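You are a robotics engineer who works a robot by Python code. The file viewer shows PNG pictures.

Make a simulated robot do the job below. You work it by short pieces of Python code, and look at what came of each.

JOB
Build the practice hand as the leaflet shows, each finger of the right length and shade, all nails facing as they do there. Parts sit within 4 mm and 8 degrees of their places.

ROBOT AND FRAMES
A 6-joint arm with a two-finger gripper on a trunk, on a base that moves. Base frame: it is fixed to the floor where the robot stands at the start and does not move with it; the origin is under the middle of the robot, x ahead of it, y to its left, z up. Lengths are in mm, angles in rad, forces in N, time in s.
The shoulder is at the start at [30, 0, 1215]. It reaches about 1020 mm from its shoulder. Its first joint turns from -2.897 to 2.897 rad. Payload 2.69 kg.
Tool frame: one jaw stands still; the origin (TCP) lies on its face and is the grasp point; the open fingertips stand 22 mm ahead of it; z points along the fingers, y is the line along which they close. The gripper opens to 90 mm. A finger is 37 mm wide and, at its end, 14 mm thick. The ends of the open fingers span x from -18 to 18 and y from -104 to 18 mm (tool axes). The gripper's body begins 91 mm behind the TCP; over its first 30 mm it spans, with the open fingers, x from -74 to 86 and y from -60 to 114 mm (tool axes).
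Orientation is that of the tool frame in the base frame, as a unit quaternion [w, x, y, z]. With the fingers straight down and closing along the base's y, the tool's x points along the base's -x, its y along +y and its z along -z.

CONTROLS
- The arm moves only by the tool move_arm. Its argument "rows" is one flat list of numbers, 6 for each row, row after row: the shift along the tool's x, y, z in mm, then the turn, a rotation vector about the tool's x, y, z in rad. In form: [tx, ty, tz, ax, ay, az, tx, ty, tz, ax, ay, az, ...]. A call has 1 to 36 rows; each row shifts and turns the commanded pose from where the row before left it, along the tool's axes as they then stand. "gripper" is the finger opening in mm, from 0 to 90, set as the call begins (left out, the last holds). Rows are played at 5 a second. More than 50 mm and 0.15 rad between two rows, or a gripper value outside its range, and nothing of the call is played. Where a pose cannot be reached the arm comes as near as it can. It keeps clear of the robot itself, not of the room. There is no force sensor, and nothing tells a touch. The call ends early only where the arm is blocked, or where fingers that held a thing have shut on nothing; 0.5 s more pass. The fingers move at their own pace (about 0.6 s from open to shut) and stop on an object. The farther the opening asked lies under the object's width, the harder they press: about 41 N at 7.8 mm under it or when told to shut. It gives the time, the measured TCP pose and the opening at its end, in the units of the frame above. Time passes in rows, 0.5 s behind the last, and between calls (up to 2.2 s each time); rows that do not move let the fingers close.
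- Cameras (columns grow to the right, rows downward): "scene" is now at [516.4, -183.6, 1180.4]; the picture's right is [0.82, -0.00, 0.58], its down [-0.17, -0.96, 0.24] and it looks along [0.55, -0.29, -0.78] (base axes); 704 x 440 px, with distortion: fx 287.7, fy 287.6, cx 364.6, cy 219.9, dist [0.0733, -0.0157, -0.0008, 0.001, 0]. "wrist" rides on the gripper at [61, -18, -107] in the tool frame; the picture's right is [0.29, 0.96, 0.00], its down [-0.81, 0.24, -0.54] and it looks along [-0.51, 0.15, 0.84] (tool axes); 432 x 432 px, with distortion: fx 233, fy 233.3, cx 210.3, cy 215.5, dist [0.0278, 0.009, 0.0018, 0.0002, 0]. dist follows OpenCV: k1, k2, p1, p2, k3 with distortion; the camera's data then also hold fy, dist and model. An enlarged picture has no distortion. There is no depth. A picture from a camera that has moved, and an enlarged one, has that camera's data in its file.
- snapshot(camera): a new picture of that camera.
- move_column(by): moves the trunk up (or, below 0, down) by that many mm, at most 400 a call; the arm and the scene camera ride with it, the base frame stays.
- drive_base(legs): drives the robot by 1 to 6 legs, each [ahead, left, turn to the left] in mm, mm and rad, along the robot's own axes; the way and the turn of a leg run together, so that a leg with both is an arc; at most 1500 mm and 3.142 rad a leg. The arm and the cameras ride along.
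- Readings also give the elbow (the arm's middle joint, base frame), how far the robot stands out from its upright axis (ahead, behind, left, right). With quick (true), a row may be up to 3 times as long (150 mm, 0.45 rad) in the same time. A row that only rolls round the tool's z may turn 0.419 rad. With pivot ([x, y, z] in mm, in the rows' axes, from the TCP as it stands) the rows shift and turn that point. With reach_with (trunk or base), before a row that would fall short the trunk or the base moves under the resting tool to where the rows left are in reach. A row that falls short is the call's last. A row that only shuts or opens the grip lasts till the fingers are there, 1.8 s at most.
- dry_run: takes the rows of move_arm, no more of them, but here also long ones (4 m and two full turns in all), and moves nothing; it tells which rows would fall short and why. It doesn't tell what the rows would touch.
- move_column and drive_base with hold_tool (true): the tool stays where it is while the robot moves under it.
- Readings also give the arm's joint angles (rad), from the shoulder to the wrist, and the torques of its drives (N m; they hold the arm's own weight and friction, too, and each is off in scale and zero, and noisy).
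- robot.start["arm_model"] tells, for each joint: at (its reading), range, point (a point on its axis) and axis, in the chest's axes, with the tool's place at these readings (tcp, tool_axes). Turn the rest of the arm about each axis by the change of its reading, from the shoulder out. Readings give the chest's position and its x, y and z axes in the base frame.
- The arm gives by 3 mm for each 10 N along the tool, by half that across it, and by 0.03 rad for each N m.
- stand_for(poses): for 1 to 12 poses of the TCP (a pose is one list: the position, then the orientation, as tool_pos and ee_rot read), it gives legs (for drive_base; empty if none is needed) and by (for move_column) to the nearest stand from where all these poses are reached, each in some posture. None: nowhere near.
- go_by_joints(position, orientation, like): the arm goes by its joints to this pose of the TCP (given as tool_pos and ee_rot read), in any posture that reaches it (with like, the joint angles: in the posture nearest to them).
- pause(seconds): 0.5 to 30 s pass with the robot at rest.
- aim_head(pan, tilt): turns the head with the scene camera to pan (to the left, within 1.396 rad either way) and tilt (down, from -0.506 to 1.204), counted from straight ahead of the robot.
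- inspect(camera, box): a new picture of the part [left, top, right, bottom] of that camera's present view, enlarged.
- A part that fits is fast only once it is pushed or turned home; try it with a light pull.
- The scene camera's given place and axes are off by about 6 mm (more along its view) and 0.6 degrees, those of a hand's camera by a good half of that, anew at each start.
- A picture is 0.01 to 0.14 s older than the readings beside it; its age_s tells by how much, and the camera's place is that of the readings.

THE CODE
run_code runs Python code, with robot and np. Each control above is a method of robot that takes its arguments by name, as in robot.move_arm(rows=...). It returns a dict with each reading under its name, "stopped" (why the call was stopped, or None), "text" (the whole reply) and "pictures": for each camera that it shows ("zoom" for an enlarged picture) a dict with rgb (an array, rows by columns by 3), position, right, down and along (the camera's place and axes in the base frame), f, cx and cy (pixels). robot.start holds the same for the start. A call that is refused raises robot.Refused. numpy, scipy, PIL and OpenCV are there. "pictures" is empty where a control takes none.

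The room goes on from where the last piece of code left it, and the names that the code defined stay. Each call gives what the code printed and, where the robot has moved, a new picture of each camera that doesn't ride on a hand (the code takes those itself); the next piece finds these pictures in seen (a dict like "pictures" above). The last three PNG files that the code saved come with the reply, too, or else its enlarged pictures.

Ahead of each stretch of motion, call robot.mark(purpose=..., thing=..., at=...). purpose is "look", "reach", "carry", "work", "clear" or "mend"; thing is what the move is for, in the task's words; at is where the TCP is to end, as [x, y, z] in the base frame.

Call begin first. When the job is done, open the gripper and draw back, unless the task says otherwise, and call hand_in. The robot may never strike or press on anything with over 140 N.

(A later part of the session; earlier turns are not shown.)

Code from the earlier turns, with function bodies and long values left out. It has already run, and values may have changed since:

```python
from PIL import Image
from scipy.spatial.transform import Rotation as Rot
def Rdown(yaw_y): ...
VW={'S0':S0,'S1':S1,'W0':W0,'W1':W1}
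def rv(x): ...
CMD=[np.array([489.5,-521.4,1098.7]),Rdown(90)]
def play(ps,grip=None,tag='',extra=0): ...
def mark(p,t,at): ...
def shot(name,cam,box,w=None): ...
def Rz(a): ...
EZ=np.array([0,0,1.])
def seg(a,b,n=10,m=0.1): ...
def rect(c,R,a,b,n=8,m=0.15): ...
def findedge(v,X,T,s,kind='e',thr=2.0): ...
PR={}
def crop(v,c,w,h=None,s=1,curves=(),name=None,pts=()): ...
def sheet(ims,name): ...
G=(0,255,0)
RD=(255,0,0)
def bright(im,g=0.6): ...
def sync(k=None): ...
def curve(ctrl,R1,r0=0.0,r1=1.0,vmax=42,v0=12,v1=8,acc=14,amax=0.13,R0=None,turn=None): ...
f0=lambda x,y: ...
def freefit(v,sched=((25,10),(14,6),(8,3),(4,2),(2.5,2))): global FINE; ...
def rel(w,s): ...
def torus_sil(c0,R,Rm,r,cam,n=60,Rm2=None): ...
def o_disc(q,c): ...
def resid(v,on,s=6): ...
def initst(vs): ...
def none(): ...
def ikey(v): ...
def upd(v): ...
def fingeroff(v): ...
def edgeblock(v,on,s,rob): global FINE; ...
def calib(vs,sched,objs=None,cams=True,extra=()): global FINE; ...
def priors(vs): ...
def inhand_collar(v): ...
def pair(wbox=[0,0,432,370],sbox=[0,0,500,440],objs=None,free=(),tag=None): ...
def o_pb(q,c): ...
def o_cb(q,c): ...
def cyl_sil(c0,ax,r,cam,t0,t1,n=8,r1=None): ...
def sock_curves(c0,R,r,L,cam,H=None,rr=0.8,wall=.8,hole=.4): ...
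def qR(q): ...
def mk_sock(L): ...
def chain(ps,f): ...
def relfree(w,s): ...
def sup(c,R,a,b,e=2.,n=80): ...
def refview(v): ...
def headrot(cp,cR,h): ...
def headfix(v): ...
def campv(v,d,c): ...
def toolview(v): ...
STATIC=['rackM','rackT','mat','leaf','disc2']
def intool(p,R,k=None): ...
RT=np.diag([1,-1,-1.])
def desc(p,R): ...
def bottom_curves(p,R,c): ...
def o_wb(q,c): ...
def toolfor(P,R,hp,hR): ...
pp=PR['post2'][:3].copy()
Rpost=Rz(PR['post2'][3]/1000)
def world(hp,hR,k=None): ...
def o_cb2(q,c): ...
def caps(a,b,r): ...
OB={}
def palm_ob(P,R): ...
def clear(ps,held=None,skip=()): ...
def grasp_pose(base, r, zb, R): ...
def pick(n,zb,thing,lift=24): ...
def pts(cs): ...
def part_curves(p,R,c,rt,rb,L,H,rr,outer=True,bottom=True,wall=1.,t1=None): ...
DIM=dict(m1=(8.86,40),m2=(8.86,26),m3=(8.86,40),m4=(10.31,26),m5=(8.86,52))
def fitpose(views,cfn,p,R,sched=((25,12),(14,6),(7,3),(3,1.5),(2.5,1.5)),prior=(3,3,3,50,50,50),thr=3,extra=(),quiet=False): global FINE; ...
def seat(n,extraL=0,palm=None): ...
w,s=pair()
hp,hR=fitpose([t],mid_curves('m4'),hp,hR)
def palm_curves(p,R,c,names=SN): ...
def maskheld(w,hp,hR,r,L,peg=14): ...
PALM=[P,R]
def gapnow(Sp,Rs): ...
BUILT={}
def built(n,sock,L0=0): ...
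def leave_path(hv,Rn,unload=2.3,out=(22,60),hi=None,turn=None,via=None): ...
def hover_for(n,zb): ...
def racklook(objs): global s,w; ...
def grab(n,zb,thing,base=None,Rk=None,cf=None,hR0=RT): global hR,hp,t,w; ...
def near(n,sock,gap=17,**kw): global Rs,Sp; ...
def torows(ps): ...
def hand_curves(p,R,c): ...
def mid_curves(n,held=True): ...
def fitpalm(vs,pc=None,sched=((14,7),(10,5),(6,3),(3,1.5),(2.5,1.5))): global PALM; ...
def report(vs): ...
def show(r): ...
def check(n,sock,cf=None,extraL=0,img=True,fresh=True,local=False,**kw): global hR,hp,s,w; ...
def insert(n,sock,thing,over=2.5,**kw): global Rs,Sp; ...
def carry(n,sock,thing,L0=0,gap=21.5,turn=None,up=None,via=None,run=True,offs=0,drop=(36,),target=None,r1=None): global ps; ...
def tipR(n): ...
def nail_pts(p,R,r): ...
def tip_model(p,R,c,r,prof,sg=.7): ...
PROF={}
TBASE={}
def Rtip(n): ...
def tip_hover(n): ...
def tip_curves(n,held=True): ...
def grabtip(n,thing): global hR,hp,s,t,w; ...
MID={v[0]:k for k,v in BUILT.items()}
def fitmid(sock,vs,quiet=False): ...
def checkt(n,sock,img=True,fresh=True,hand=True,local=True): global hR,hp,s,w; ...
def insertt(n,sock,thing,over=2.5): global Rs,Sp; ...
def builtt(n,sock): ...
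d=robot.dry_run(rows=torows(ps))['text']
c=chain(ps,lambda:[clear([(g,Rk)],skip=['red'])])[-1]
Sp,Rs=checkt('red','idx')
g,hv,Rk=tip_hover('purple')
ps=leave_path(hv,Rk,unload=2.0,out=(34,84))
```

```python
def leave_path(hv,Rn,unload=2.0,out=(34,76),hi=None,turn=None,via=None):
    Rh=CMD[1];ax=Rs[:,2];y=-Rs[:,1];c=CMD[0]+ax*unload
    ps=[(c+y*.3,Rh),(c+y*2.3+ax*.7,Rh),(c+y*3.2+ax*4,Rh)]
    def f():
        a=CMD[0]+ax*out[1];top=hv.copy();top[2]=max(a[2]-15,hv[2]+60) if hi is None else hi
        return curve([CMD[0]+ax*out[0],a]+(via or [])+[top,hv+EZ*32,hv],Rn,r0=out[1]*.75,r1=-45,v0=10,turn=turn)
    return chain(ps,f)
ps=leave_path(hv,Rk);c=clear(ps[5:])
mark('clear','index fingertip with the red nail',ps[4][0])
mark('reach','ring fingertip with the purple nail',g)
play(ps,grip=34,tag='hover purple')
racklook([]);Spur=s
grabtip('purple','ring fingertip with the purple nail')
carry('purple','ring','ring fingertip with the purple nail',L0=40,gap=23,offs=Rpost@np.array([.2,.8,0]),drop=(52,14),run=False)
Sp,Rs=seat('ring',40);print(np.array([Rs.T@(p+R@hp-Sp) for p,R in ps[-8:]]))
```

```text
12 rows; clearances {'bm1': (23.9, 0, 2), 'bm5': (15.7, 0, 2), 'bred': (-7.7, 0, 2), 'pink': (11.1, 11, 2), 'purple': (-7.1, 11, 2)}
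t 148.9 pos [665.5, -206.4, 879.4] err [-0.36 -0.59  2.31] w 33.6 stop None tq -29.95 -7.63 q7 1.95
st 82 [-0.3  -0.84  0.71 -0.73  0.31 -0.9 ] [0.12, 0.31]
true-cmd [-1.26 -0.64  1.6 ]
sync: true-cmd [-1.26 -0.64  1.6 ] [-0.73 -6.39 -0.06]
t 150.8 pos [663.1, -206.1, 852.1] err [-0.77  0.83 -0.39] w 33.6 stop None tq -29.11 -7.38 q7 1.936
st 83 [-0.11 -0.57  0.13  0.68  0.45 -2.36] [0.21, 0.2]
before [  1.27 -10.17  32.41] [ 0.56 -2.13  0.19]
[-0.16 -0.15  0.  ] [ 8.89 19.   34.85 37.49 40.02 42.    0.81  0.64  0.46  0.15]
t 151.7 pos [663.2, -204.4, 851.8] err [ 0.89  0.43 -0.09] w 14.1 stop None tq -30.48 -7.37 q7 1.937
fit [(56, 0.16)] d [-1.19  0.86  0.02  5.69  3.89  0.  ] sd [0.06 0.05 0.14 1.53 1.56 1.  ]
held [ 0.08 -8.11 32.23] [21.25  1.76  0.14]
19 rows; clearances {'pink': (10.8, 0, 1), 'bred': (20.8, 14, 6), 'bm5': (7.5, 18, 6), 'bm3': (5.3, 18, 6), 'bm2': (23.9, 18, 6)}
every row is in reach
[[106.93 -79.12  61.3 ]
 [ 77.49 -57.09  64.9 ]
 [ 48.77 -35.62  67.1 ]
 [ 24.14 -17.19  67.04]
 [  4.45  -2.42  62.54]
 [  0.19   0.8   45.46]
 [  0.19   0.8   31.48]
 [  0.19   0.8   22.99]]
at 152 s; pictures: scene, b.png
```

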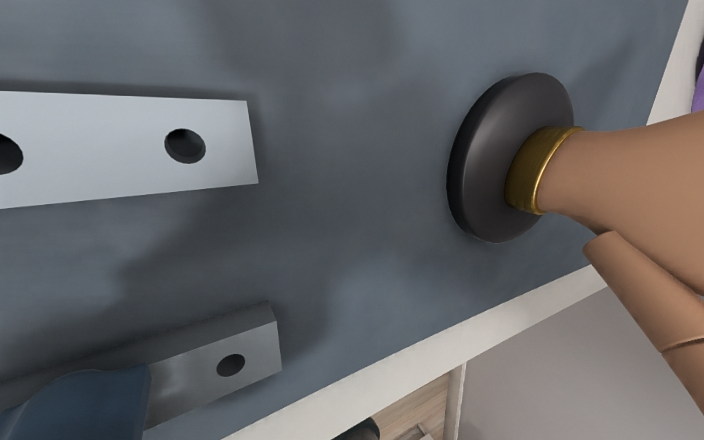

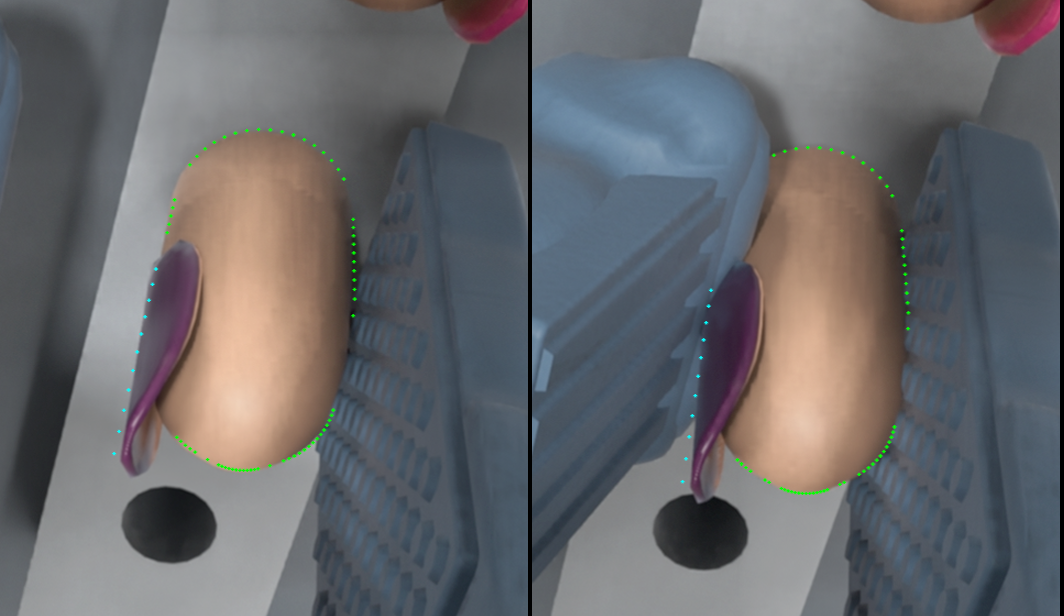

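```python
mark('carry','ring fingertip with the purple nail',ps[-1][0]-Rs[:,2]*23);play(ps,tag='purple hover')
Sp,Rs=checkt('purple','ring')
```

```text
t 156.6 pos [667.9, -448.3, 1044.0] err [-0.46  1.34 -0.36] w 14.0 stop None tq -29.38 -9.72 q7 0.536
st 85 [-0.8  -0.84 -0.02  2.1   0.06 -0.94] [0.19, 0.2]
in hand [-0.25 -8.05 32.23] [21.13  0.34  0.16]
fit [(193, 0.68), (166, 0.63)] d [ 0.4  -0.31 -0.08  1.56 -5.07 -0.39] sd [0.08 0.05 0.03 0.39 0.52 0.59]
palm in post frame [ -0.49  -0.11 -27.03] [-1.08 -0.18 -9.15]
fit [(15, 0.44), (36, 0.63)] d [ 0.13  0.02  0.12 -2.63  2.14  6.1 ] sd [0.12 0.05 0.04 1.51 3.23 8.15]
PART in socket frame [-0.37  0.3  23.58] [-3.94 -2.7  -5.13]
at 157 s; pictures: scene, a.png
```

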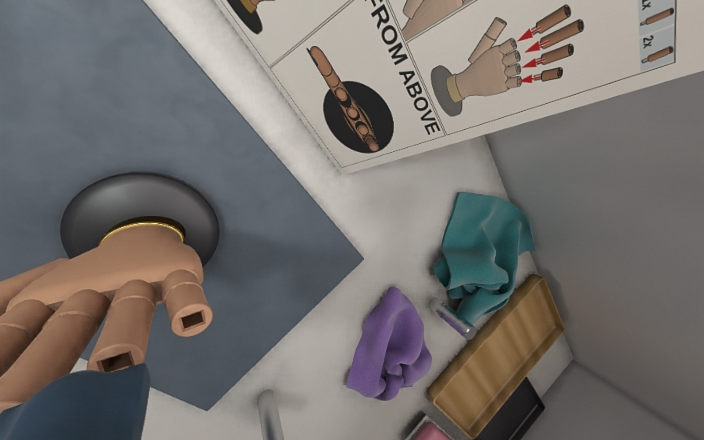

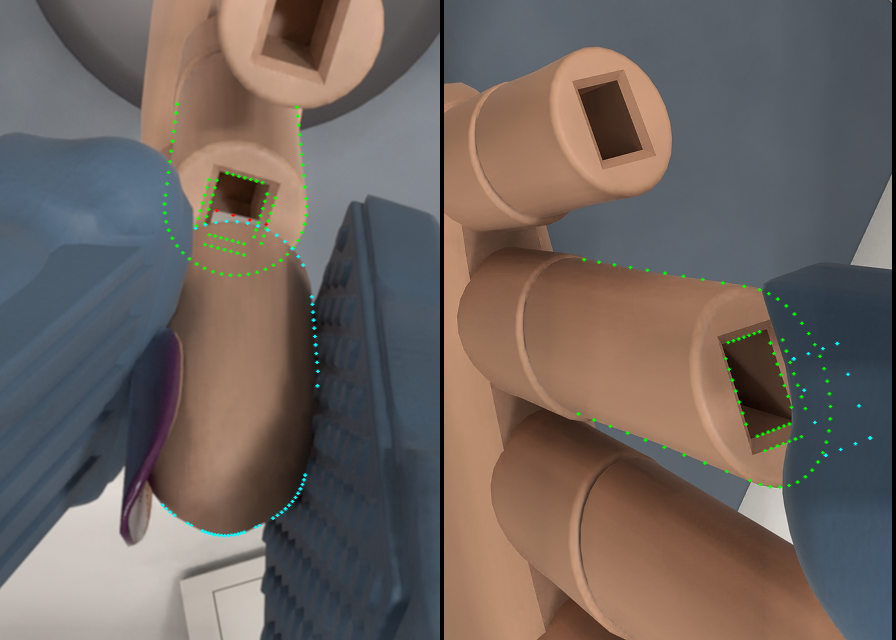

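```python
def pegyaw(w,hp,hR,img=None):
    t=toolview(w);t.mask=None
    X,T=seg(hp+hR@[4,2.4,-13],hp+hR@[4,-1.6,-13],14,0)
    ok,m,n=findedge(t,X,T,4,thr=5)
    Y=[]
    for u in m[ok]:
        d=t.ray(*u);k=((hp-hR[:,2]*13-t.p)@hR[:,2])/(d@hR[:,2]);Y.append(hR.T@(t.p+k*d-hp))
    Y=np.array(Y);c=np.polyfit(Y[:,1],Y[:,0],1);print('peg edge: n',len(Y),'x',round(c[1],2),'yaw mrad',round(-c[0]*1000),'rms',round(float(np.std(Y[:,0]-np.polyval(c,Y[:,1]))),3))
    return -c[0],bright(crop(t,t.proj(hp+hR@[4,0,-13]),110,80,5,[(rect(hp-hR[:,2]*13,hR,4,3,5,0)[0],RD)],pts=[(m[ok],G)]),.8)
y1,i1=pegyaw(w,hp,hR)
y2,i2=pegyaw(VW['W_79'],np.array([-.53,-8.86,31.58]),rv(np.array([49.01,-2.68,-2.1])/1000)@RT)
sheet([i1,i2],'a.png')
```

```text
peg edge: n 14 x 4.15 yaw mrad 44 rms 0.01
peg edge: n 14 x 4.19 yaw mrad -9 rms 0.004
at 157 s; pictures: a.png
```

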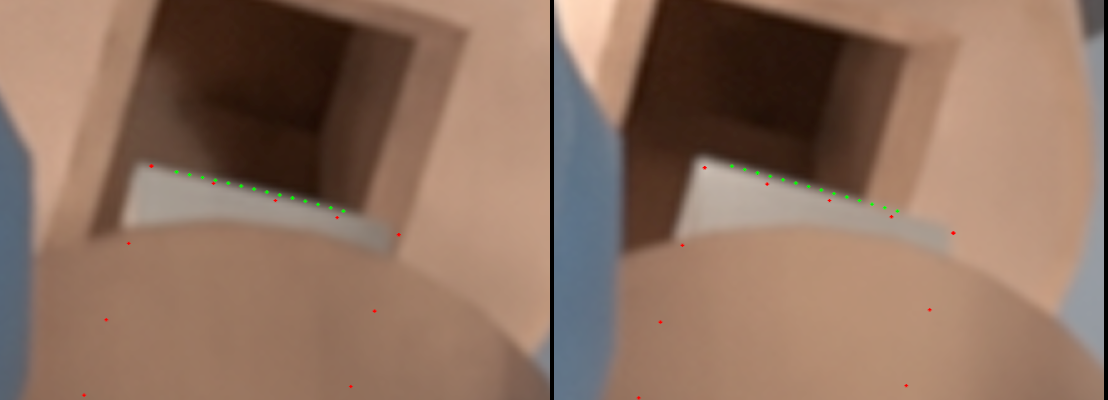

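```python
hR=hR@Rz(y1)
insertt('purple','ring','ring fingertip with the purple nail')
assert gapnow(Sp,Rs)[2]<.8
builtt('purple','ring')
g,hv,Rk=tip_hover('pink')
ps=leave_path(hv,Rk);c=clear(ps[5:]);print(robot.dry_run(rows=torows(ps))['text'])
c=chain(ps,lambda:[clear([(g,Rk)],skip=['pink'])])[-1]
print(np.array([Rs.T@(p+R@[0,0,28.7]-Sp) for p,R in ps[:9]]))
```

```text
sync: true-cmd [-0.62  0.2  -0.37] [-1.96  3.16 -0.45]
t 158.0 pos [666.2, -446.0, 1028.2] err [2.06 0.76 0.82] w 14.0 stop None tq -28.91 -9.33 q7 0.572
st 86 [ 0.7  -2.41  0.25  1.26 -0.52  2.  ] [0.21, 0.23]
in hand [-0.43 -7.97 32.23] [ 18.84  -0.18 -43.39]
fit [(158, 0.55), (136, 0.57)] d [ 0.21 -0.08 -0.14 -0.85 -2.57 -2.16] sd [0.09 0.05 0.04 0.39 0.57 0.7 ]
palm in post frame [ -0.2   -0.1  -27.09] [ -1.45  -2.33 -11.3 ]
PART in socket frame [-0.6  -0.54  8.23] [-3.56  8.12 11.79]
t 158.9 pos [666.3, -447.4, 1019.3] err [ 0.41  0.09 -1.09] w 14.0 stop None tq -26.61 -7.54 q7 0.572
st 87 [ 0.23 -0.04  0.44 -0.5   1.88  0.05] [0.22, 0.37]
fit [(135, 0.62), (130, 0.69)] d [ 0.2  -0.18 -0.18 -1.52 -1.27  0.08] sd [0.09 0.06 0.04 0.41 0.58 0.73]
palm in post frame [ -0.27  -0.03 -27.13] [ -0.5   -2.11 -11.22]
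PART in socket frame [-0.08 -0.76 -0.48] [-4.25  8.77 11.51]
20 rows; clearances {'bm3': (23.0, 0, 2), 'bm5': (10.3, 0, 2), 'bred': (21.4, 0, 2), 'bpurple': (-7.1, 0, 2), 'pink': (-7.0, 19, 2)}
every row is in reach
1 rows; clearances {}
[[  0.02  -8.56   3.68]
 [  0.02 -10.56   4.38]
 [  0.02 -11.46   7.68]
 [  0.02 -11.46  24.66]
 [  0.02 -11.46  55.6 ]
 [ 21.84 -26.43  74.25]
 [ 46.99 -43.67  75.24]
 [ 68.17 -58.19  74.39]
 [ 87.16 -71.22  72.94]]
at 159 s; pictures: scene, a.png
```

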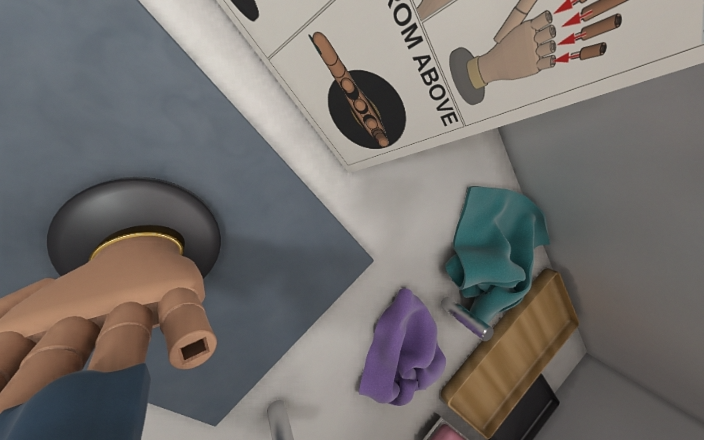

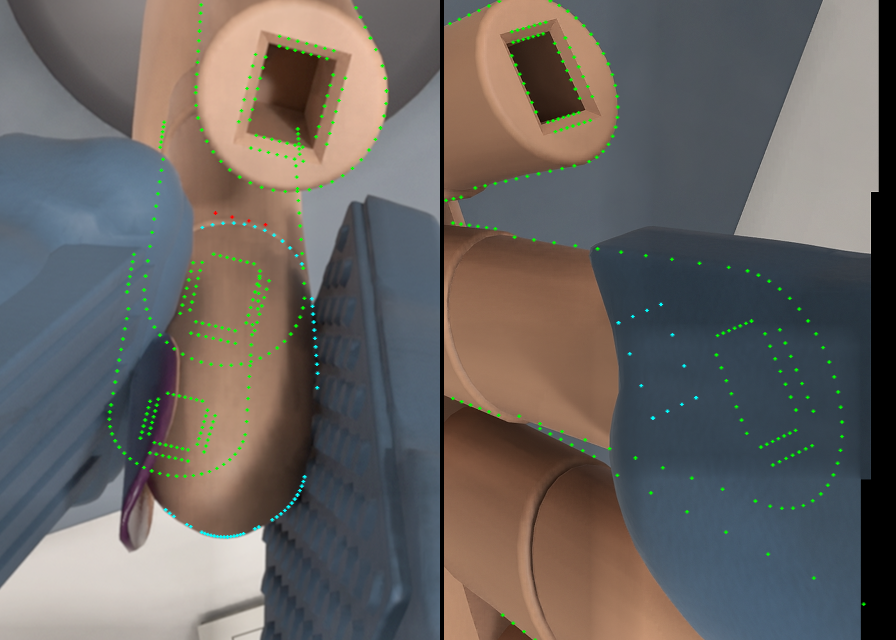

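```python
mark('clear','ring fingertip with the purple nail',ps[4][0])
mark('reach','little fingertip with the pink nail',g)
play(ps,grip=34,tag='hover pink')
racklook([])
grabtip('pink','little fingertip with the pink nail')
carry('pink','lit','little fingertip with the pink nail',L0=26,gap=23,offs=Rpost@np.array([.2,.8,0]),drop=(74,22),run=False)
Sp,Rs=seat('lit',26);print(np.array([Rs.T@(p+R@hp-Sp) for p,R in ps[-9:]]))
```

```text
t 165.2 pos [652.6, -160.1, 881.1] err [-0.32  0.13  0.64] w 33.9 stop None tq -29.65 -7.82 q7 -1.134
st 88 [ 0.03  0.41  0.03 -3.3   0.02  0.23] [0.25, 0.32]
true-cmd [-0.72  0.22  0.61]
sync: true-cmd [-0.72  0.22  0.61] [-0.68  1.97 -5.59]
t 166.4 pos [656.4, -162.0, 852.1] err [ 0.41 -0.26 -0.36] w 33.9 stop None tq -29.54 -7.69 q7 -1.121
st 89 [-0.17  0.66 -0.33 -0.25  0.42  1.15] [0.17, 0.33]
before [ 0.05 -9.27 31.96] [-2.88 -2.75 -3.49]
[0.04 0.26 0.  ] [ 8.89 19.   34.96 38.07 40.32 42.    0.81  0.63  0.41  0.15]
t 167.1 pos [656.8, -162.6, 852.3] err [ 0.87 -0.81 -0.56] w 14.5 stop None tq -29.97 -7.59 q7 -1.119
fit [(56, 0.44)] d [  0.31   0.79  -0.05   6.62 -10.79  -0.  ] sd [0.06 0.05 0.15 1.53 1.69 1.  ]
held [ 0.37 -8.18 31.72] [ 18.76 -13.51  -3.45]
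26 rows; clearances {'bpurple': (5.1, 25, 0), 'bm3': (9.0, 25, 6), 'bm2': (4.3, 25, 6)}
every row is in reach
[[109.34 -69.84  68.9 ]
 [ 89.67 -56.66  73.37]
 [ 67.87 -42.33  77.68]
 [ 42.32 -25.84  81.36]
 [ 15.64  -8.9   81.75]
 [  0.19   0.8   67.62]
 [  0.19   0.8   46.79]
 [  0.19   0.8   31.91]
 [  0.19   0.8   22.96]]
at 167 s; pictures: scene, b.png
```

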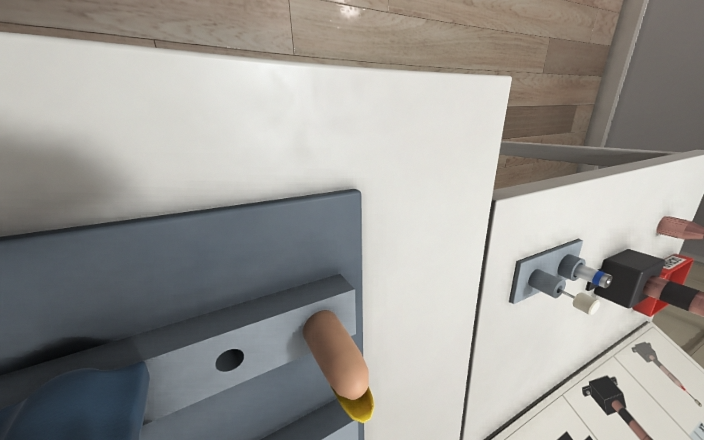

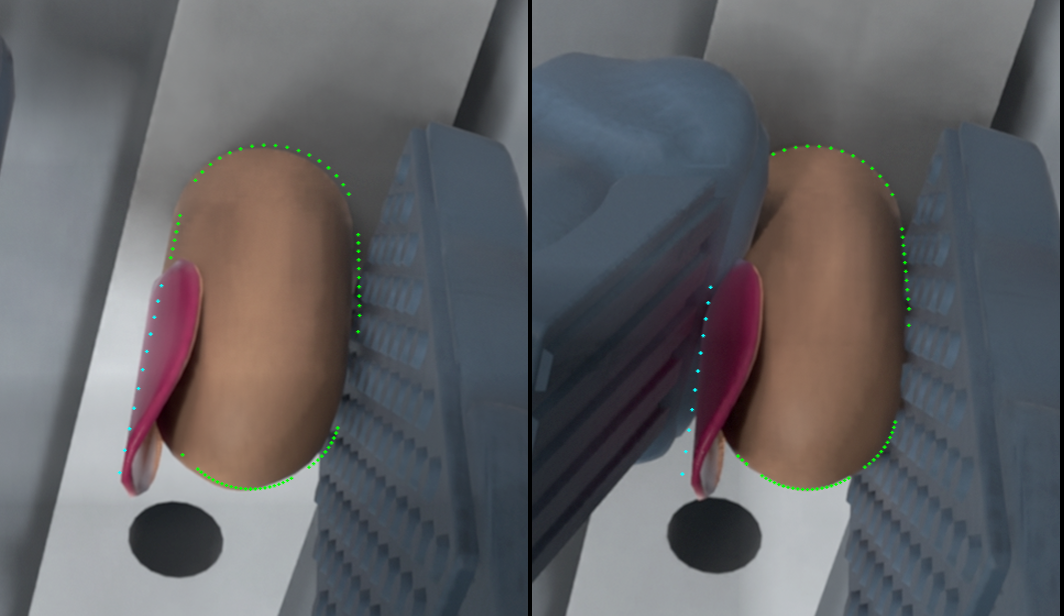

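```python
PROF['pink']=PROF['purple'].copy();PROF['yellow']=PROF['purple'].copy()
c=clear(ps[:-3],held=47);assert min([v[0] for v in c.values()]+[25])>7
mark('carry','little fingertip with the pink nail',ps[-1][0]-Rs[:,2]*23);play(ps,tag='pink hover')
Sp,Rs=checkt('pink','lit')
y1,i1=pegyaw(w,hp,hR);sheet([i1],'b.png')
```

```text
23 rows; clearances {'bpurple': (9.9, 21, 6)}
t 173.4 pos [686.1, -475.7, 1023.7] err [ 1.03 -0.94  1.56] w 13.9 stop None tq -32.18 -9.82 q7 0.468
st 91 [ 0.44 -1.42  1.02  0.02 -0.31  0.8 ] [0.24, 0.3]
in hand [-0.1  -8.13 31.72] [18.79 -9.37 -3.49]
fit [(188, 0.5), (55, 1.08)] d [ 0.35  0.07 -0.04 -0.74 -3.53  1.81] sd [0.09 0.06 0.05 0.45 0.54 0.76]
palm in post frame [ -0.16  -0.31 -26.99] [-2.41 -1.73 -9.4 ]
fit [(16, 0.47), (39, 0.61)] d [ 0.33 -0.21  0.14 -2.47 -4.1  13.43] sd [0.11 0.05 0.04 2.17 4.72 6.95]
PART in socket frame [-0.53  2.34 22.32] [ -2.09  -5.26 -17.49]
peg edge: n 14 x 4.31 yaw mrad 78 rms 0.016
at 173 s; pictures: scene, a.png, b.png
```

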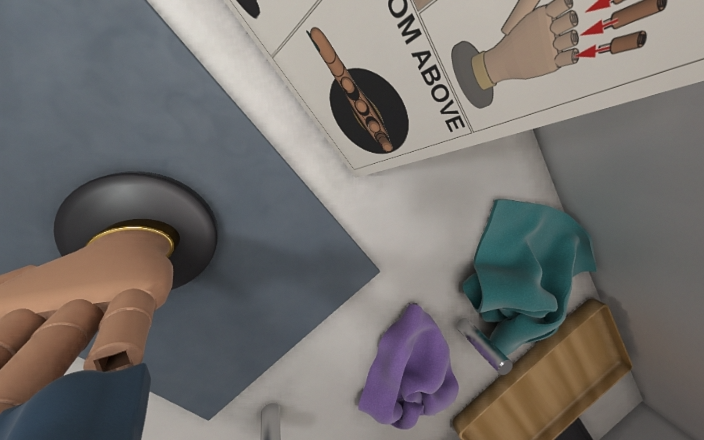

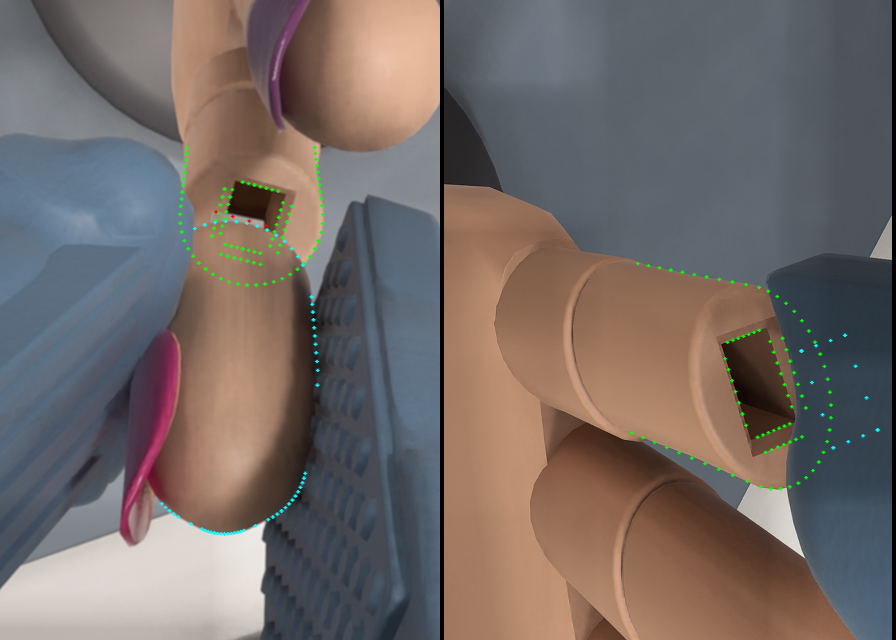

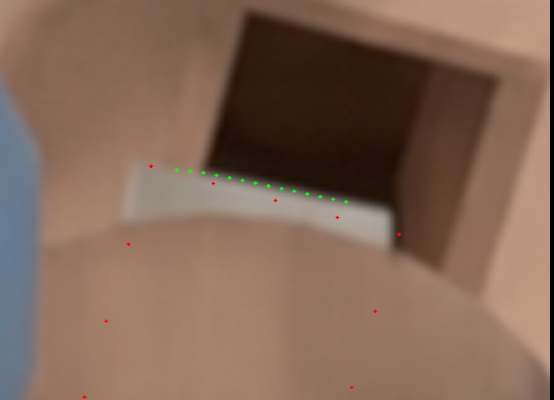

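```python
hR=hR@Rz(y1)
def neart(n,sock,gap=17.5):
    global Sp,Rs
    sync();ax=Rs[:,2];h,Rh=toolfor(Sp,Rs,hp,hR);g0=gapnow(Sp,Rs)[2]
    play(curve([h+ax*(gap+(g0-gap)*.3),h+ax*gap],Rh,r1=.7,vmax=6,v0=4,v1=3),tag=n+' near')
    Sp,Rs=checkt(n,sock)
neart('pink','lit')
assert np.abs(gapnow(Sp,Rs)[:2]).max()<1.6
insertt('pink','lit','little fingertip with the pink nail')
assert gapnow(Sp,Rs)[2]<.8
builtt('pink','lit')
g,hv,Rk=tip_hover('yellow')
ps=leave_path(hv,Rk,out=(36,84));c=clear(ps[6:]);print(robot.dry_run(rows=torows(ps))['text'])
c=chain(ps[:5],lambda:[clear(ps[5:],skip=['yellow'])])[-1]
print(np.array([Rs.T@(p+R@[0,0,28.7]-Sp) for p,R in ps[:9]]))
```

```text
sync: true-cmd [-0.12 -1.44  0.26] [-2.74 -3.7   1.8 ]
t 174.2 pos [687.0, -473.4, 1020.0] err [1.44 0.19 0.32] w 13.9 stop None tq -31.29 -10.44 q7 0.531
st 92 [ 0.39 -1.84  0.24  1.5  -1.27 -1.48] [0.18, 0.32]
in hand [-0.27 -8.08 31.72] [ 18.29  -9.38 -81.11]
fit [(189, 0.56), (35, 0.85)] d [ 0.41  0.15  0.03  1.2  -3.58  1.17] sd [0.09 0.07 0.06 0.45 0.54 0.83]
palm in post frame [ -0.14  -0.4  -26.92] [-3.08 -1.87 -8.22]
fit [(10, 0.24), (16, 1.12)] d [ 0.11 -0.29 -0.   -4.58  8.27  5.07] sd [ 0.14  0.06  0.06  4.54  6.82 19.2 ]
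PART in socket frame [-0.19  0.62 17.81] [-13.43   7.71   8.75]
sync: true-cmd [-0.22 -0.53 -0.26] [-3.92 -0.44  0.22]
t 175.5 pos [687.6, -471.2, 1010.2] err [1.27 1.6  1.05] w 14.8 stop None tq -32.51 -9.74 q7 0.55
st 93 [-0.64 -1.87  0.47 -0.95 -0.71 -2.53] [0.2, 0.41]
in hand [-0.37 -8.36 31.72] [ 13.97  -8.04 -81.1 ]
fit [(178, 0.56), (27, 0.88)] d [ 0.34  0.14  0.04  1.54 -3.35 -1.05] sd [0.09 0.07 0.06 0.46 0.54 0.92]
palm in post frame [ -0.11  -0.35 -26.91] [-2.94 -2.19 -9.27]
PART in socket frame [-0.06 -0.03  8.21] [ 7.71 -6.53  1.42]
t 176.5 pos [684.3, -470.0, 1002.4] err [ 2.57 -0.25 -1.44] w 14.8 stop None tq -28.63 -8.31 q7 0.548
st 94 [ 1.62 -1.92  0.84  0.76 -1.5  -2.8 ] [0.21, 0.33]
fit [(174, 0.62), (22, 1.05)] d [ 0.36  0.2   0.04  2.3  -4.25 -1.62] sd [0.09 0.07 0.06 0.46 0.54 0.96]
palm in post frame [ -0.07  -0.39 -26.91] [ -4.48  -2.25 -10.88]
PART in socket frame [-0.05 -0.15  0.62] [ 8.86 -4.69  2.66]
20 rows; clearances {'bm2': (22.1, 0, 2), 'bm3': (11.5, 0, 2), 'bm5': (14.8, 0, 2), 'bpurple': (-8.9, 0, 2), 'bpink': (-8.9, 0, 2), 'yellow': (-7.1, 19, 2)}
every row is in reach
21 rows; clearances {'bpurple': (7.2, 0, 2), 'bpink': (13.2, 0, 2)}
[[ -0.71  -8.81   2.92]
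 [ -0.71 -10.81   3.62]
 [ -0.71 -11.71   6.92]
 [ -0.71 -11.71  23.6 ]
 [ -0.71 -11.71  53.91]
 [ 18.76 -25.57  75.93]
 [ 49.57 -47.48  73.8 ]
 [ 75.01 -65.61  69.74]
 [ 97.45 -81.64  65.32]]
at 177 s; pictures: scene, a.png
```

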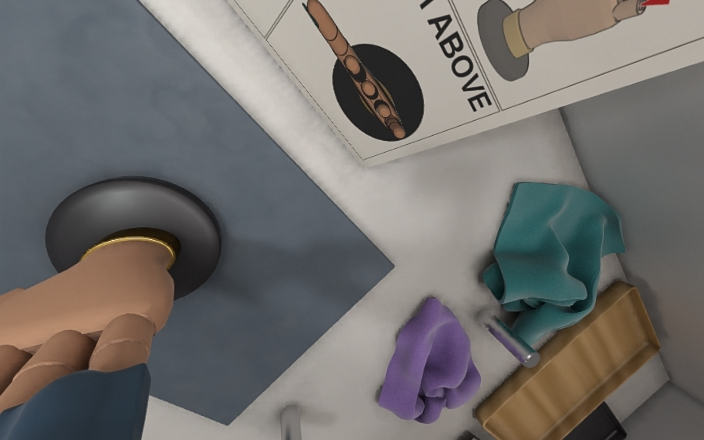

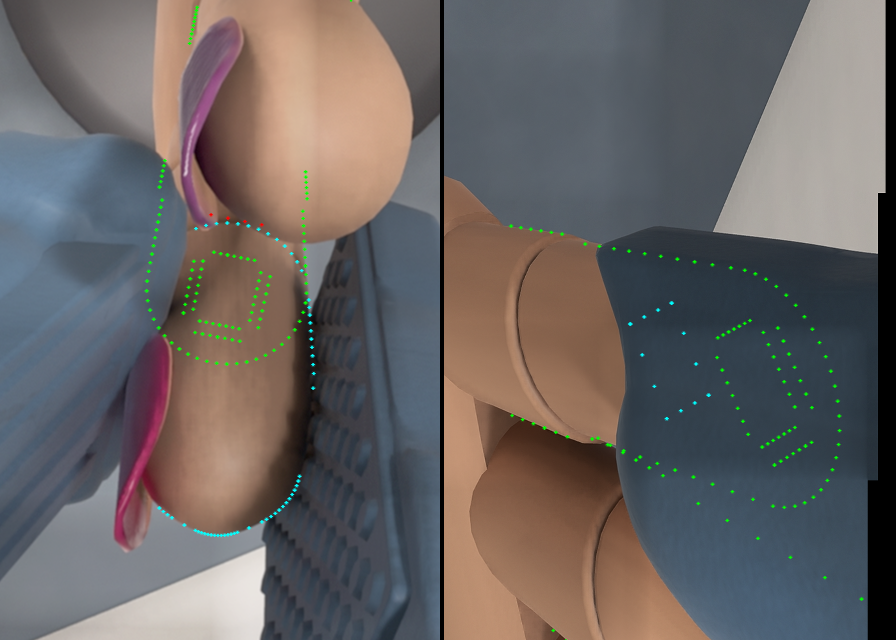

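```python
ps=leave_path(hv,Rk,out=(44,98));c=chain(ps[:5],lambda:[clear(ps[5:],skip=['yellow'])])[-1]
assert min([v[0] for v in c.values()]+[25])>7
mark('clear','little fingertip with the pink nail',ps[4][0])
mark('reach','middle fingertip with the yellow nail',g)
play(ps,grip=34,tag='hover yellow')
racklook([])
t=toolview(w);t.mask=None;a,b=intool(TBASE['yellow'],tipR('yellow'))
a2,b2=fitpose([t],tip_curves('yellow',False),a,b,((12,6),(7,3),(3,1.5)),prior=(2,2,.05,1,1,1));print('seen - map',a2-a)
assert np.abs(a2-a).max()<1.5
TBASE['yellow']=world(a2,b2)[0]
grabtip('yellow','middle fingertip with the yellow nail')
PROF['yellow']=PROF['purple'].copy()
carry('yellow','mid','middle fingertip with the yellow nail',L0=52,gap=23,offs=Rpost@np.array([.4,-.4,0]),drop=(58,16),run=False)
Sp,Rs=seat('mid',52);print(np.array([Rs.T@(p+R@hp-Sp) for p,R in ps[-8:]]))
```

```text
21 rows; clearances {'bpurple': (12.1, 0, 2), 'bpink': (17.8, 0, 2)}
t 182.8 pos [674.9, -83.2, 883.2] err [-0.46  0.88 -1.42] w 33.5 stop None tq -30.73 -8.26 q7 -1.009
st 95 [-0.35  0.94 -0.86  1.1  -2.26 -0.42] [0.19, 0.51]
true-cmd [-1.26  1.48 -0.56]
fit [(62, 0.44)] d [ 0.    0.03  0.01 -0.58 -1.1  -0.  ] sd [0.03 0.03 0.05 0.81 0.8  1.  ]
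seen - map [0.   0.03 0.01]
sync: true-cmd [-1.26  1.48 -0.56] [-3.34  1.91 -0.53]
t 183.9 pos [680.2, -86.4, 850.4] err [ 1.07 -1.35  1.37] w 33.5 stop None tq -31.65 -7.83 q7 -1.018
st 96 [-0.13  0.48  0.16  2.41  0.86  1.42] [0.14, 0.48]
before [-0.74 -8.34 30.65] [ 5.1  -2.76 -0.41]
[0.02 0.05 0.  ] [ 8.91 19.   34.2  38.03 40.02 42.    0.83  0.62  0.46  0.15]
t 184.9 pos [679.7, -86.2, 850.9] err [ 1.03 -0.81  0.87] w 14.4 stop None tq -31.13 -7.93 q7 -1.007
fit [(55, 0.57)] d [ -0.02   0.83  -0.02  -3.38 -12.92  -0.  ] sd [0.06 0.05 0.15 1.59 1.71 1.  ]
held [-0.76 -8.14 30.43] [ 16.72 -15.68  -0.3 ]
26 rows; clearances {'bred': (4.1, 25, 0), 'bpurple': (6.3, 25, 0), 'bm5': (5.0, 25, 6), 'bm3': (24.5, 25, 6), 'bm1': (22.9, 25, 6)}
every row is in reach
[[ 84.41 -84.88  77.59]
 [ 64.83 -64.82  77.34]
 [ 42.51 -42.2   76.12]
 [ 20.36 -20.04  72.98]
 [  2.89  -2.78  65.48]
 [  0.4   -0.4   46.37]
 [  0.4   -0.4   31.8 ]
 [  0.4   -0.4   23.01]]
at 185 s; pictures: scene, b.png
```

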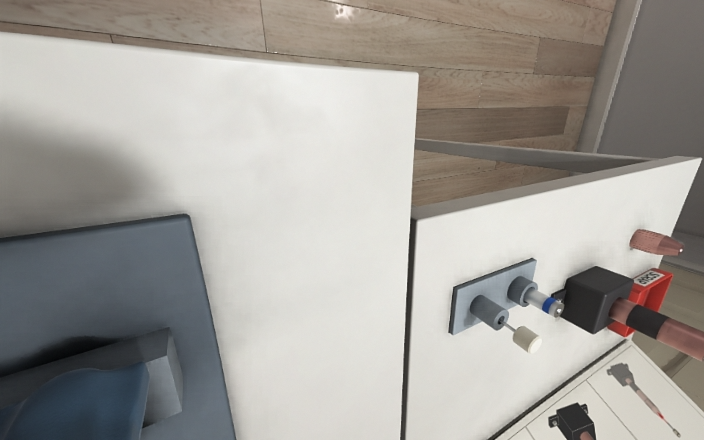

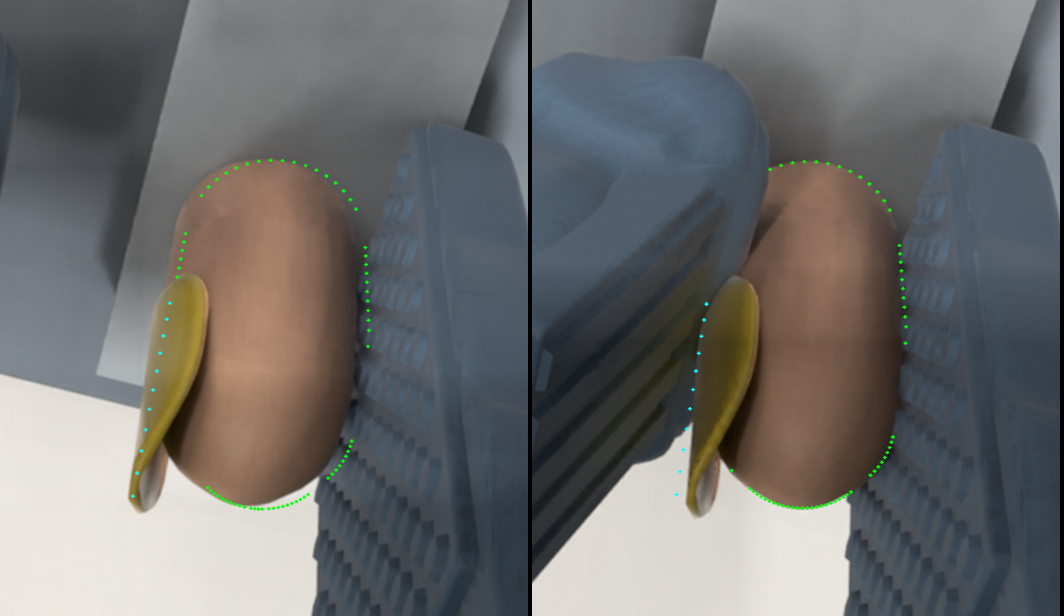

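```python
mark('carry','middle fingertip with the yellow nail',ps[-1][0]-Rs[:,2]*23);play(ps,tag='yellow hover')
Sp,Rs=checkt('yellow','mid')
y1,i1=pegyaw(w,hp,hR);sheet([i1],'b.png')
```

```text
t 191.2 pos [647.1, -425.3, 1054.7] err [-0.85 -1.1   0.97] w 14.0 stop None tq -27.42 -9.27 q7 0.602
st 98 [ 0.19  0.13 -0.91  0.55  0.19 -0.84] [0.25, 0.29]
in hand [-1.16 -8.24 30.43] [31.85 -7.14 -0.49]
fit [(79, 0.82), (128, 0.81)] d [ 0.09  0.11 -0.03  0.01 -0.79  0.75] sd [0.09 0.08 0.05 0.63 0.74 0.89]
palm in post frame [  0.02  -0.13 -26.98] [ -1.48  -2.38 -10.12]
fit [(15, 0.32), (25, 0.53)] d [-0.   -0.15  0.02 -3.28 -1.55  0.31] sd [ 0.13  0.05  0.04  1.26  2.74 13.84]
PART in socket frame [-1.06  0.72 21.1 ] [  8.35 -12.13   1.42]
peg edge: n 14 x 4.21 yaw mrad 57 rms 0.003
at 191 s; pictures: scene, a.png, b.png
```

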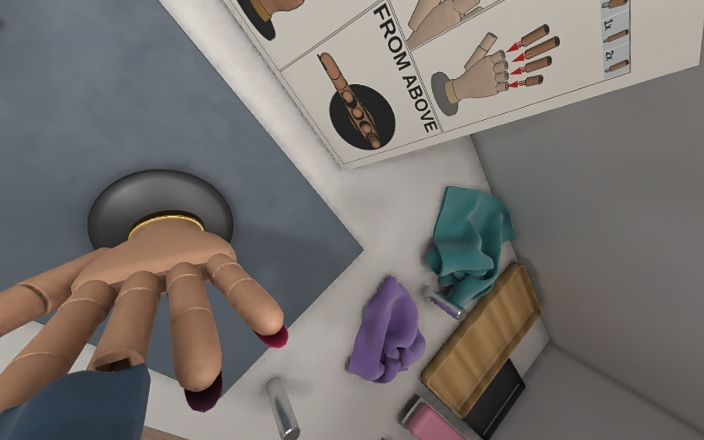

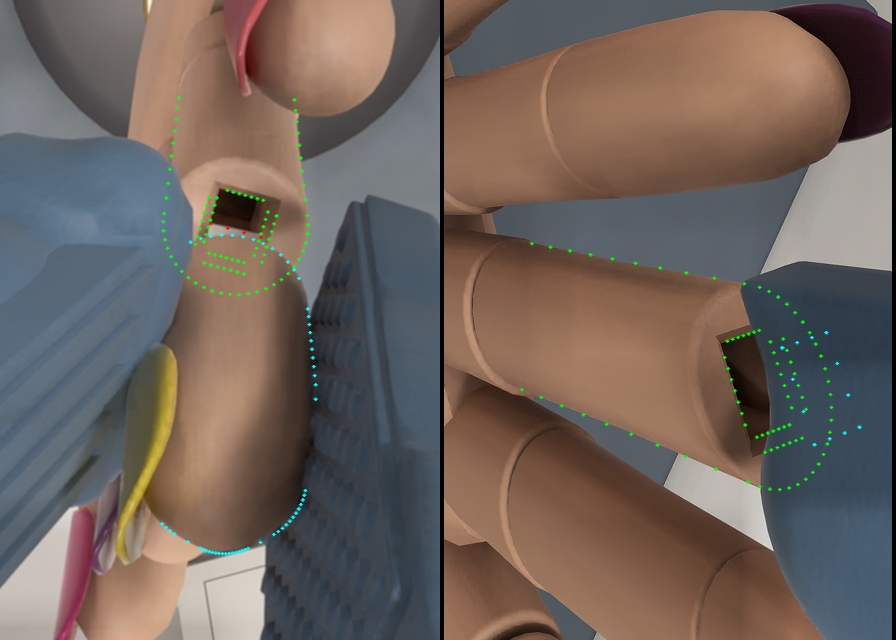

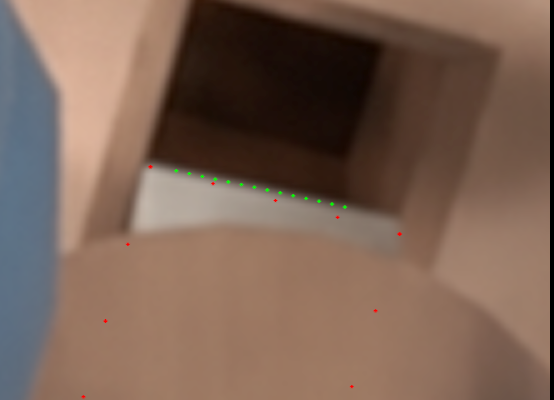

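```python
hR=hR@Rz(y1*.9)
insertt('yellow','mid','middle fingertip with the yellow nail')
```

```text
sync: true-cmd [-0.85 -0.89  1.89] [-2.97  0.23 -2.23]
t 192.6 pos [648.6, -424.0, 1041.2] err [-0.42  1.26  0.07] w 14.0 stop None tq -26.9 -8.88 q7 0.653
st 99 [-0.91 -0.4   0.03  1.67 -1.18  0.44] [0.24, 0.27]
in hand [-1.41 -8.09 30.43] [ 16.99 -11.28 -51.67]
fit [(57, 0.83), (113, 0.82)] d [-0.13 -0.05 -0.02 -0.95  1.78 -0.24] sd [0.11 0.09 0.06 0.75 0.91 0.92]
palm in post frame [  0.04   0.15 -26.97] [  1.75  -2.52 -10.36]
PART in socket frame [-0.24 -0.04  8.52] [-15.91   4.05   0.23]
t 193.7 pos [648.1, -424.0, 1032.4] err [ 0.2   0.9  -2.18] w 14.5 stop None tq -24.03 -7.93 q7 0.656
st 100 [ 0.23 -0.44  0.77  2.02 -0.39 -2.48] [0.27, 0.26]
fit [(56, 0.79), (116, 0.91)] d [-0.1   0.04 -0.03  1.06  3.92  1.05] sd [0.11 0.1  0.06 0.82 0.91 0.9 ]
palm in post frame [  0.08   0.06 -26.98] [ 2.94 -5.4  -9.32]
PART in socket frame [ 0.03 -0.2   0.45] [-14.8    7.02  -1.02]
at 194 s; pictures: scene, a.png
```

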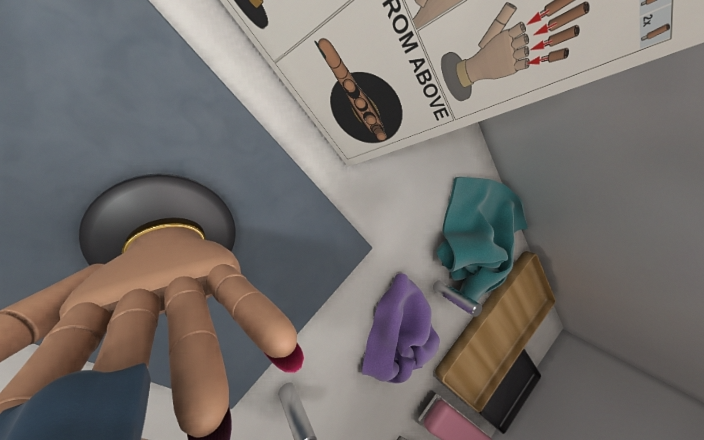

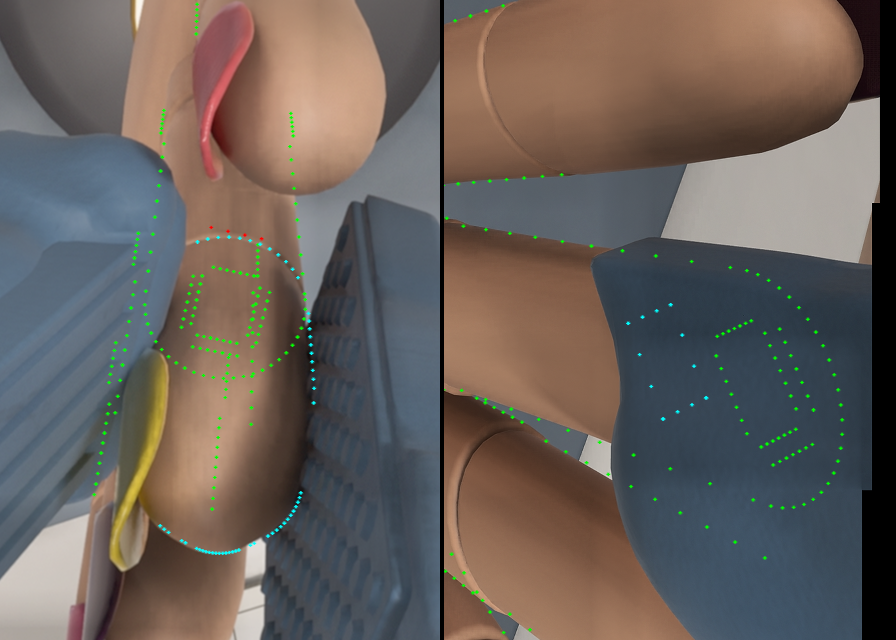

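```python
builtt('yellow','mid')
Rh=CMD[1];ax=Rs[:,2];y=-Rs[:,1];c=CMD[0]+ax*2.2
ps=[(c+y*.3,Rh),(c+y*2.3+ax*.7,Rh),(c+y*3.2+ax*4,Rh)]
end=np.array([430,-555,1085.]);Re=Rdown(118)
ps=chain(ps,lambda:curve([CMD[0]+ax*36,CMD[0]+ax*88,end+EZ*25+[50,25,0],end],Re,r0=65,r1=1.0,v0=10))
c=chain(ps[:5],lambda:[clear(ps[5:])])[-1];d=robot.dry_run(rows=torows(ps))['text'];print(d)
assert d.startswith('every') and min([v[0] for v in c.values()]+[25])>6
mark('clear','practice hand',end)
play(ps,grip=90,tag='drawn back')
w,s=pair([0,0,432,370],[150,20,704,420])
P0=np.r_[PR['disc2'][:2],pp[2]-26.95]
fitpalm([w,s])
for n,sock in (('teal','thumb'),('red','idx'),('yellow','mid'),('purple','ring'),('pink','lit')):
    a,b=seat(sock,DIM[MID[sock]][1],palm=(P0,Rpost))
    a2,b2=fitpose([s,w],tip_curves(n,False),a,b,((14,7),(8,4),(4,2),(3,1.5)),prior=(1,.7,.7,15,15,1),quiet=True)
    print(n,'off its ideal place',b.T@(a2-a),'deg',np.degrees(Rot.from_matrix(b.T@b2).as_rotvec()))
crop(s,s.proj(P0+EZ*100+Rpost[:,0]*25),1300,1400,.75,name='a.png');
```

```text
13 rows; clearances {'byellow': (14.1, 0, 2)}
every row is in reach
t 197.8 pos [429.9, -555.0, 1086.3] err [ 0.09  0.05 -1.3 ] w 89.9 stop None tq -20.47 -8.69 q7 -1.182
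st 101 [-0.43  1.82 -0.83  2.62  3.62  3.75] [1.36, 0.09]
fit [(122, 1.34), (112, 0.86)] d [ -0.23   0.08   0.04   1.55 -26.07  18.89] sd [0.14 0.12 0.06 1.   1.34 1.93]
palm in post frame [  0.21   0.14 -26.91] [-18.84  10.46   9.6 ]
teal off its ideal place [ 2.76 -0.04  0.91] deg [-1.07 -4.86 -0.77]
red off its ideal place [1.   2.31 2.44] deg [-1.32  0.84 -0.15]
yellow off its ideal place [0.87 2.35 2.07] deg [-2.47  2.08 -0.09]
purple off its ideal place [1.19 2.08 1.52] deg [-2.08  1.99  0.11]
pink off its ideal place [-1.27  0.1   0.05] deg [-2.86  3.7   0.55]
at 198 s; pictures: scene, a.png
```

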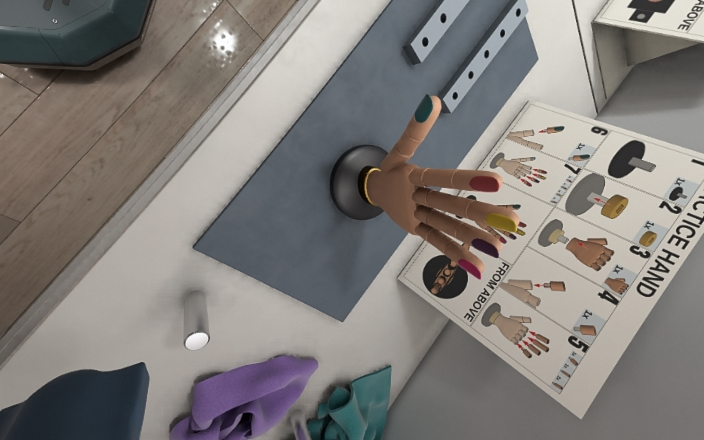

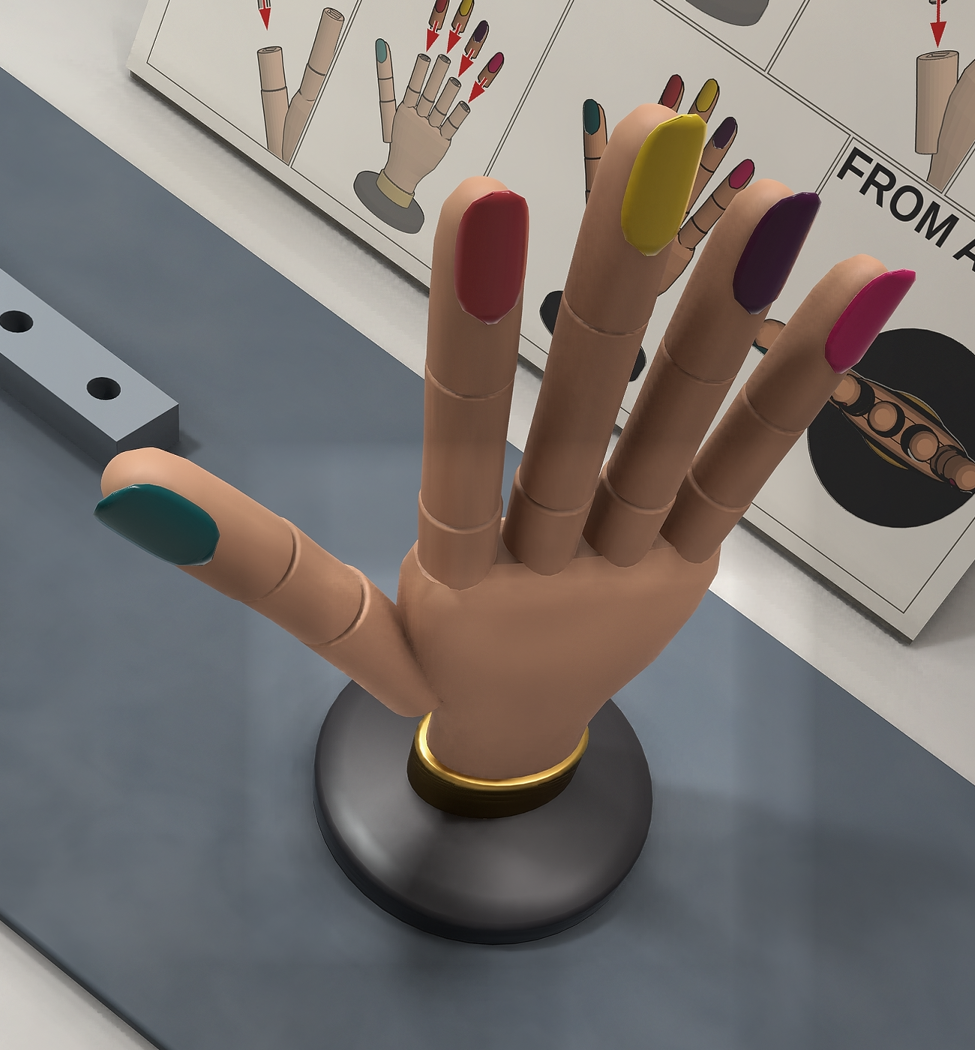

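```python
Wf=w;Sf=shot('Sf','scene',[0,0,704,440]);Sf.objs=list(STATIC);upd(Sf);print(Sf.dh,Sf.hsc)
initst([Wf,Sf]);calib([Wf,Sf],((24,14),(20,12),(14,8),(8,4),(5,3),(3,2),(2.5,2)),objs=[],cams=False);report([Wf,Sf])
def finger_curves(n):
    def f(p,R,c):
        X,T,k,S=tip_model(p,R,c,PROF[n][0],PROF[n][1:])[0];S=S.copy();S[64:]=np.where(S[64:]<50,3,99);return [(X,T,k,S)]
    return f
cv_={Sf:[],Wf:[]}
for n,sock in (('teal','thumb'),('red','idx'),('yellow','mid'),('purple','ring'),('pink','lit')):
    a,b=seat(sock,DIM[MID[sock]][1],palm=(P0,Rpost))
    a2,b2=fitpose([Sf,Wf],finger_curves(n),a,b,((20,10),(14,7),(8,4),(4,2),(3,1.5)),prior=(1,.7,.5,20,20,5),quiet=True)
    e=np.degrees(np.arccos(b[:,2]@b2[:,2]));print(n,'foot off',b.T@(a2-a),'middle off',b.T@(a2+b2[:,2]*21-a-b[:,2]*21),'lean deg %.1f'%e)
    for v in cv_: cv_[v].append((pts(finger_curves(n)(a2,b2,v.p)),G))
a,b=seat('thumb',13,palm=(P0,Rpost))
sheet([crop(Sf,Sf.proj(P0+EZ*140+Rpost[:,0]*25),1250,950,.6,cv_[Sf]),crop(Wf,Wf.proj(P0+EZ*130+Rpost[:,0]*25),1100,950,.6,cv_[Wf])],'a.png')
crop(Sf,Sf.proj(a),400,340,2,name='b.png');
```

```text
[-2.02  1.67] 46
st 101 [-0.17  0.91 -0.27 -0.78  2.36  1.66] [0.76, 0.08]
teal foot off [1.77 0.57 0.87] middle off [4.21 0.55 0.73] lean deg 6.7
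red foot off [-0.02  0.11  0.17] middle off [0.22 0.1  0.17] lean deg 0.7
yellow foot off [-0.56 -0.01 -0.11] middle off [-0.12  0.34 -0.12] lean deg 1.5
purple foot off [-0.67  0.07 -0.29] middle off [-0.13  0.38 -0.3 ] lean deg 1.7
pink foot off [-0.82  0.56 -0.94] middle off [-0.69  0.54 -0.94] lean deg 0.4
at 198 s; pictures: a.png, b.png
```

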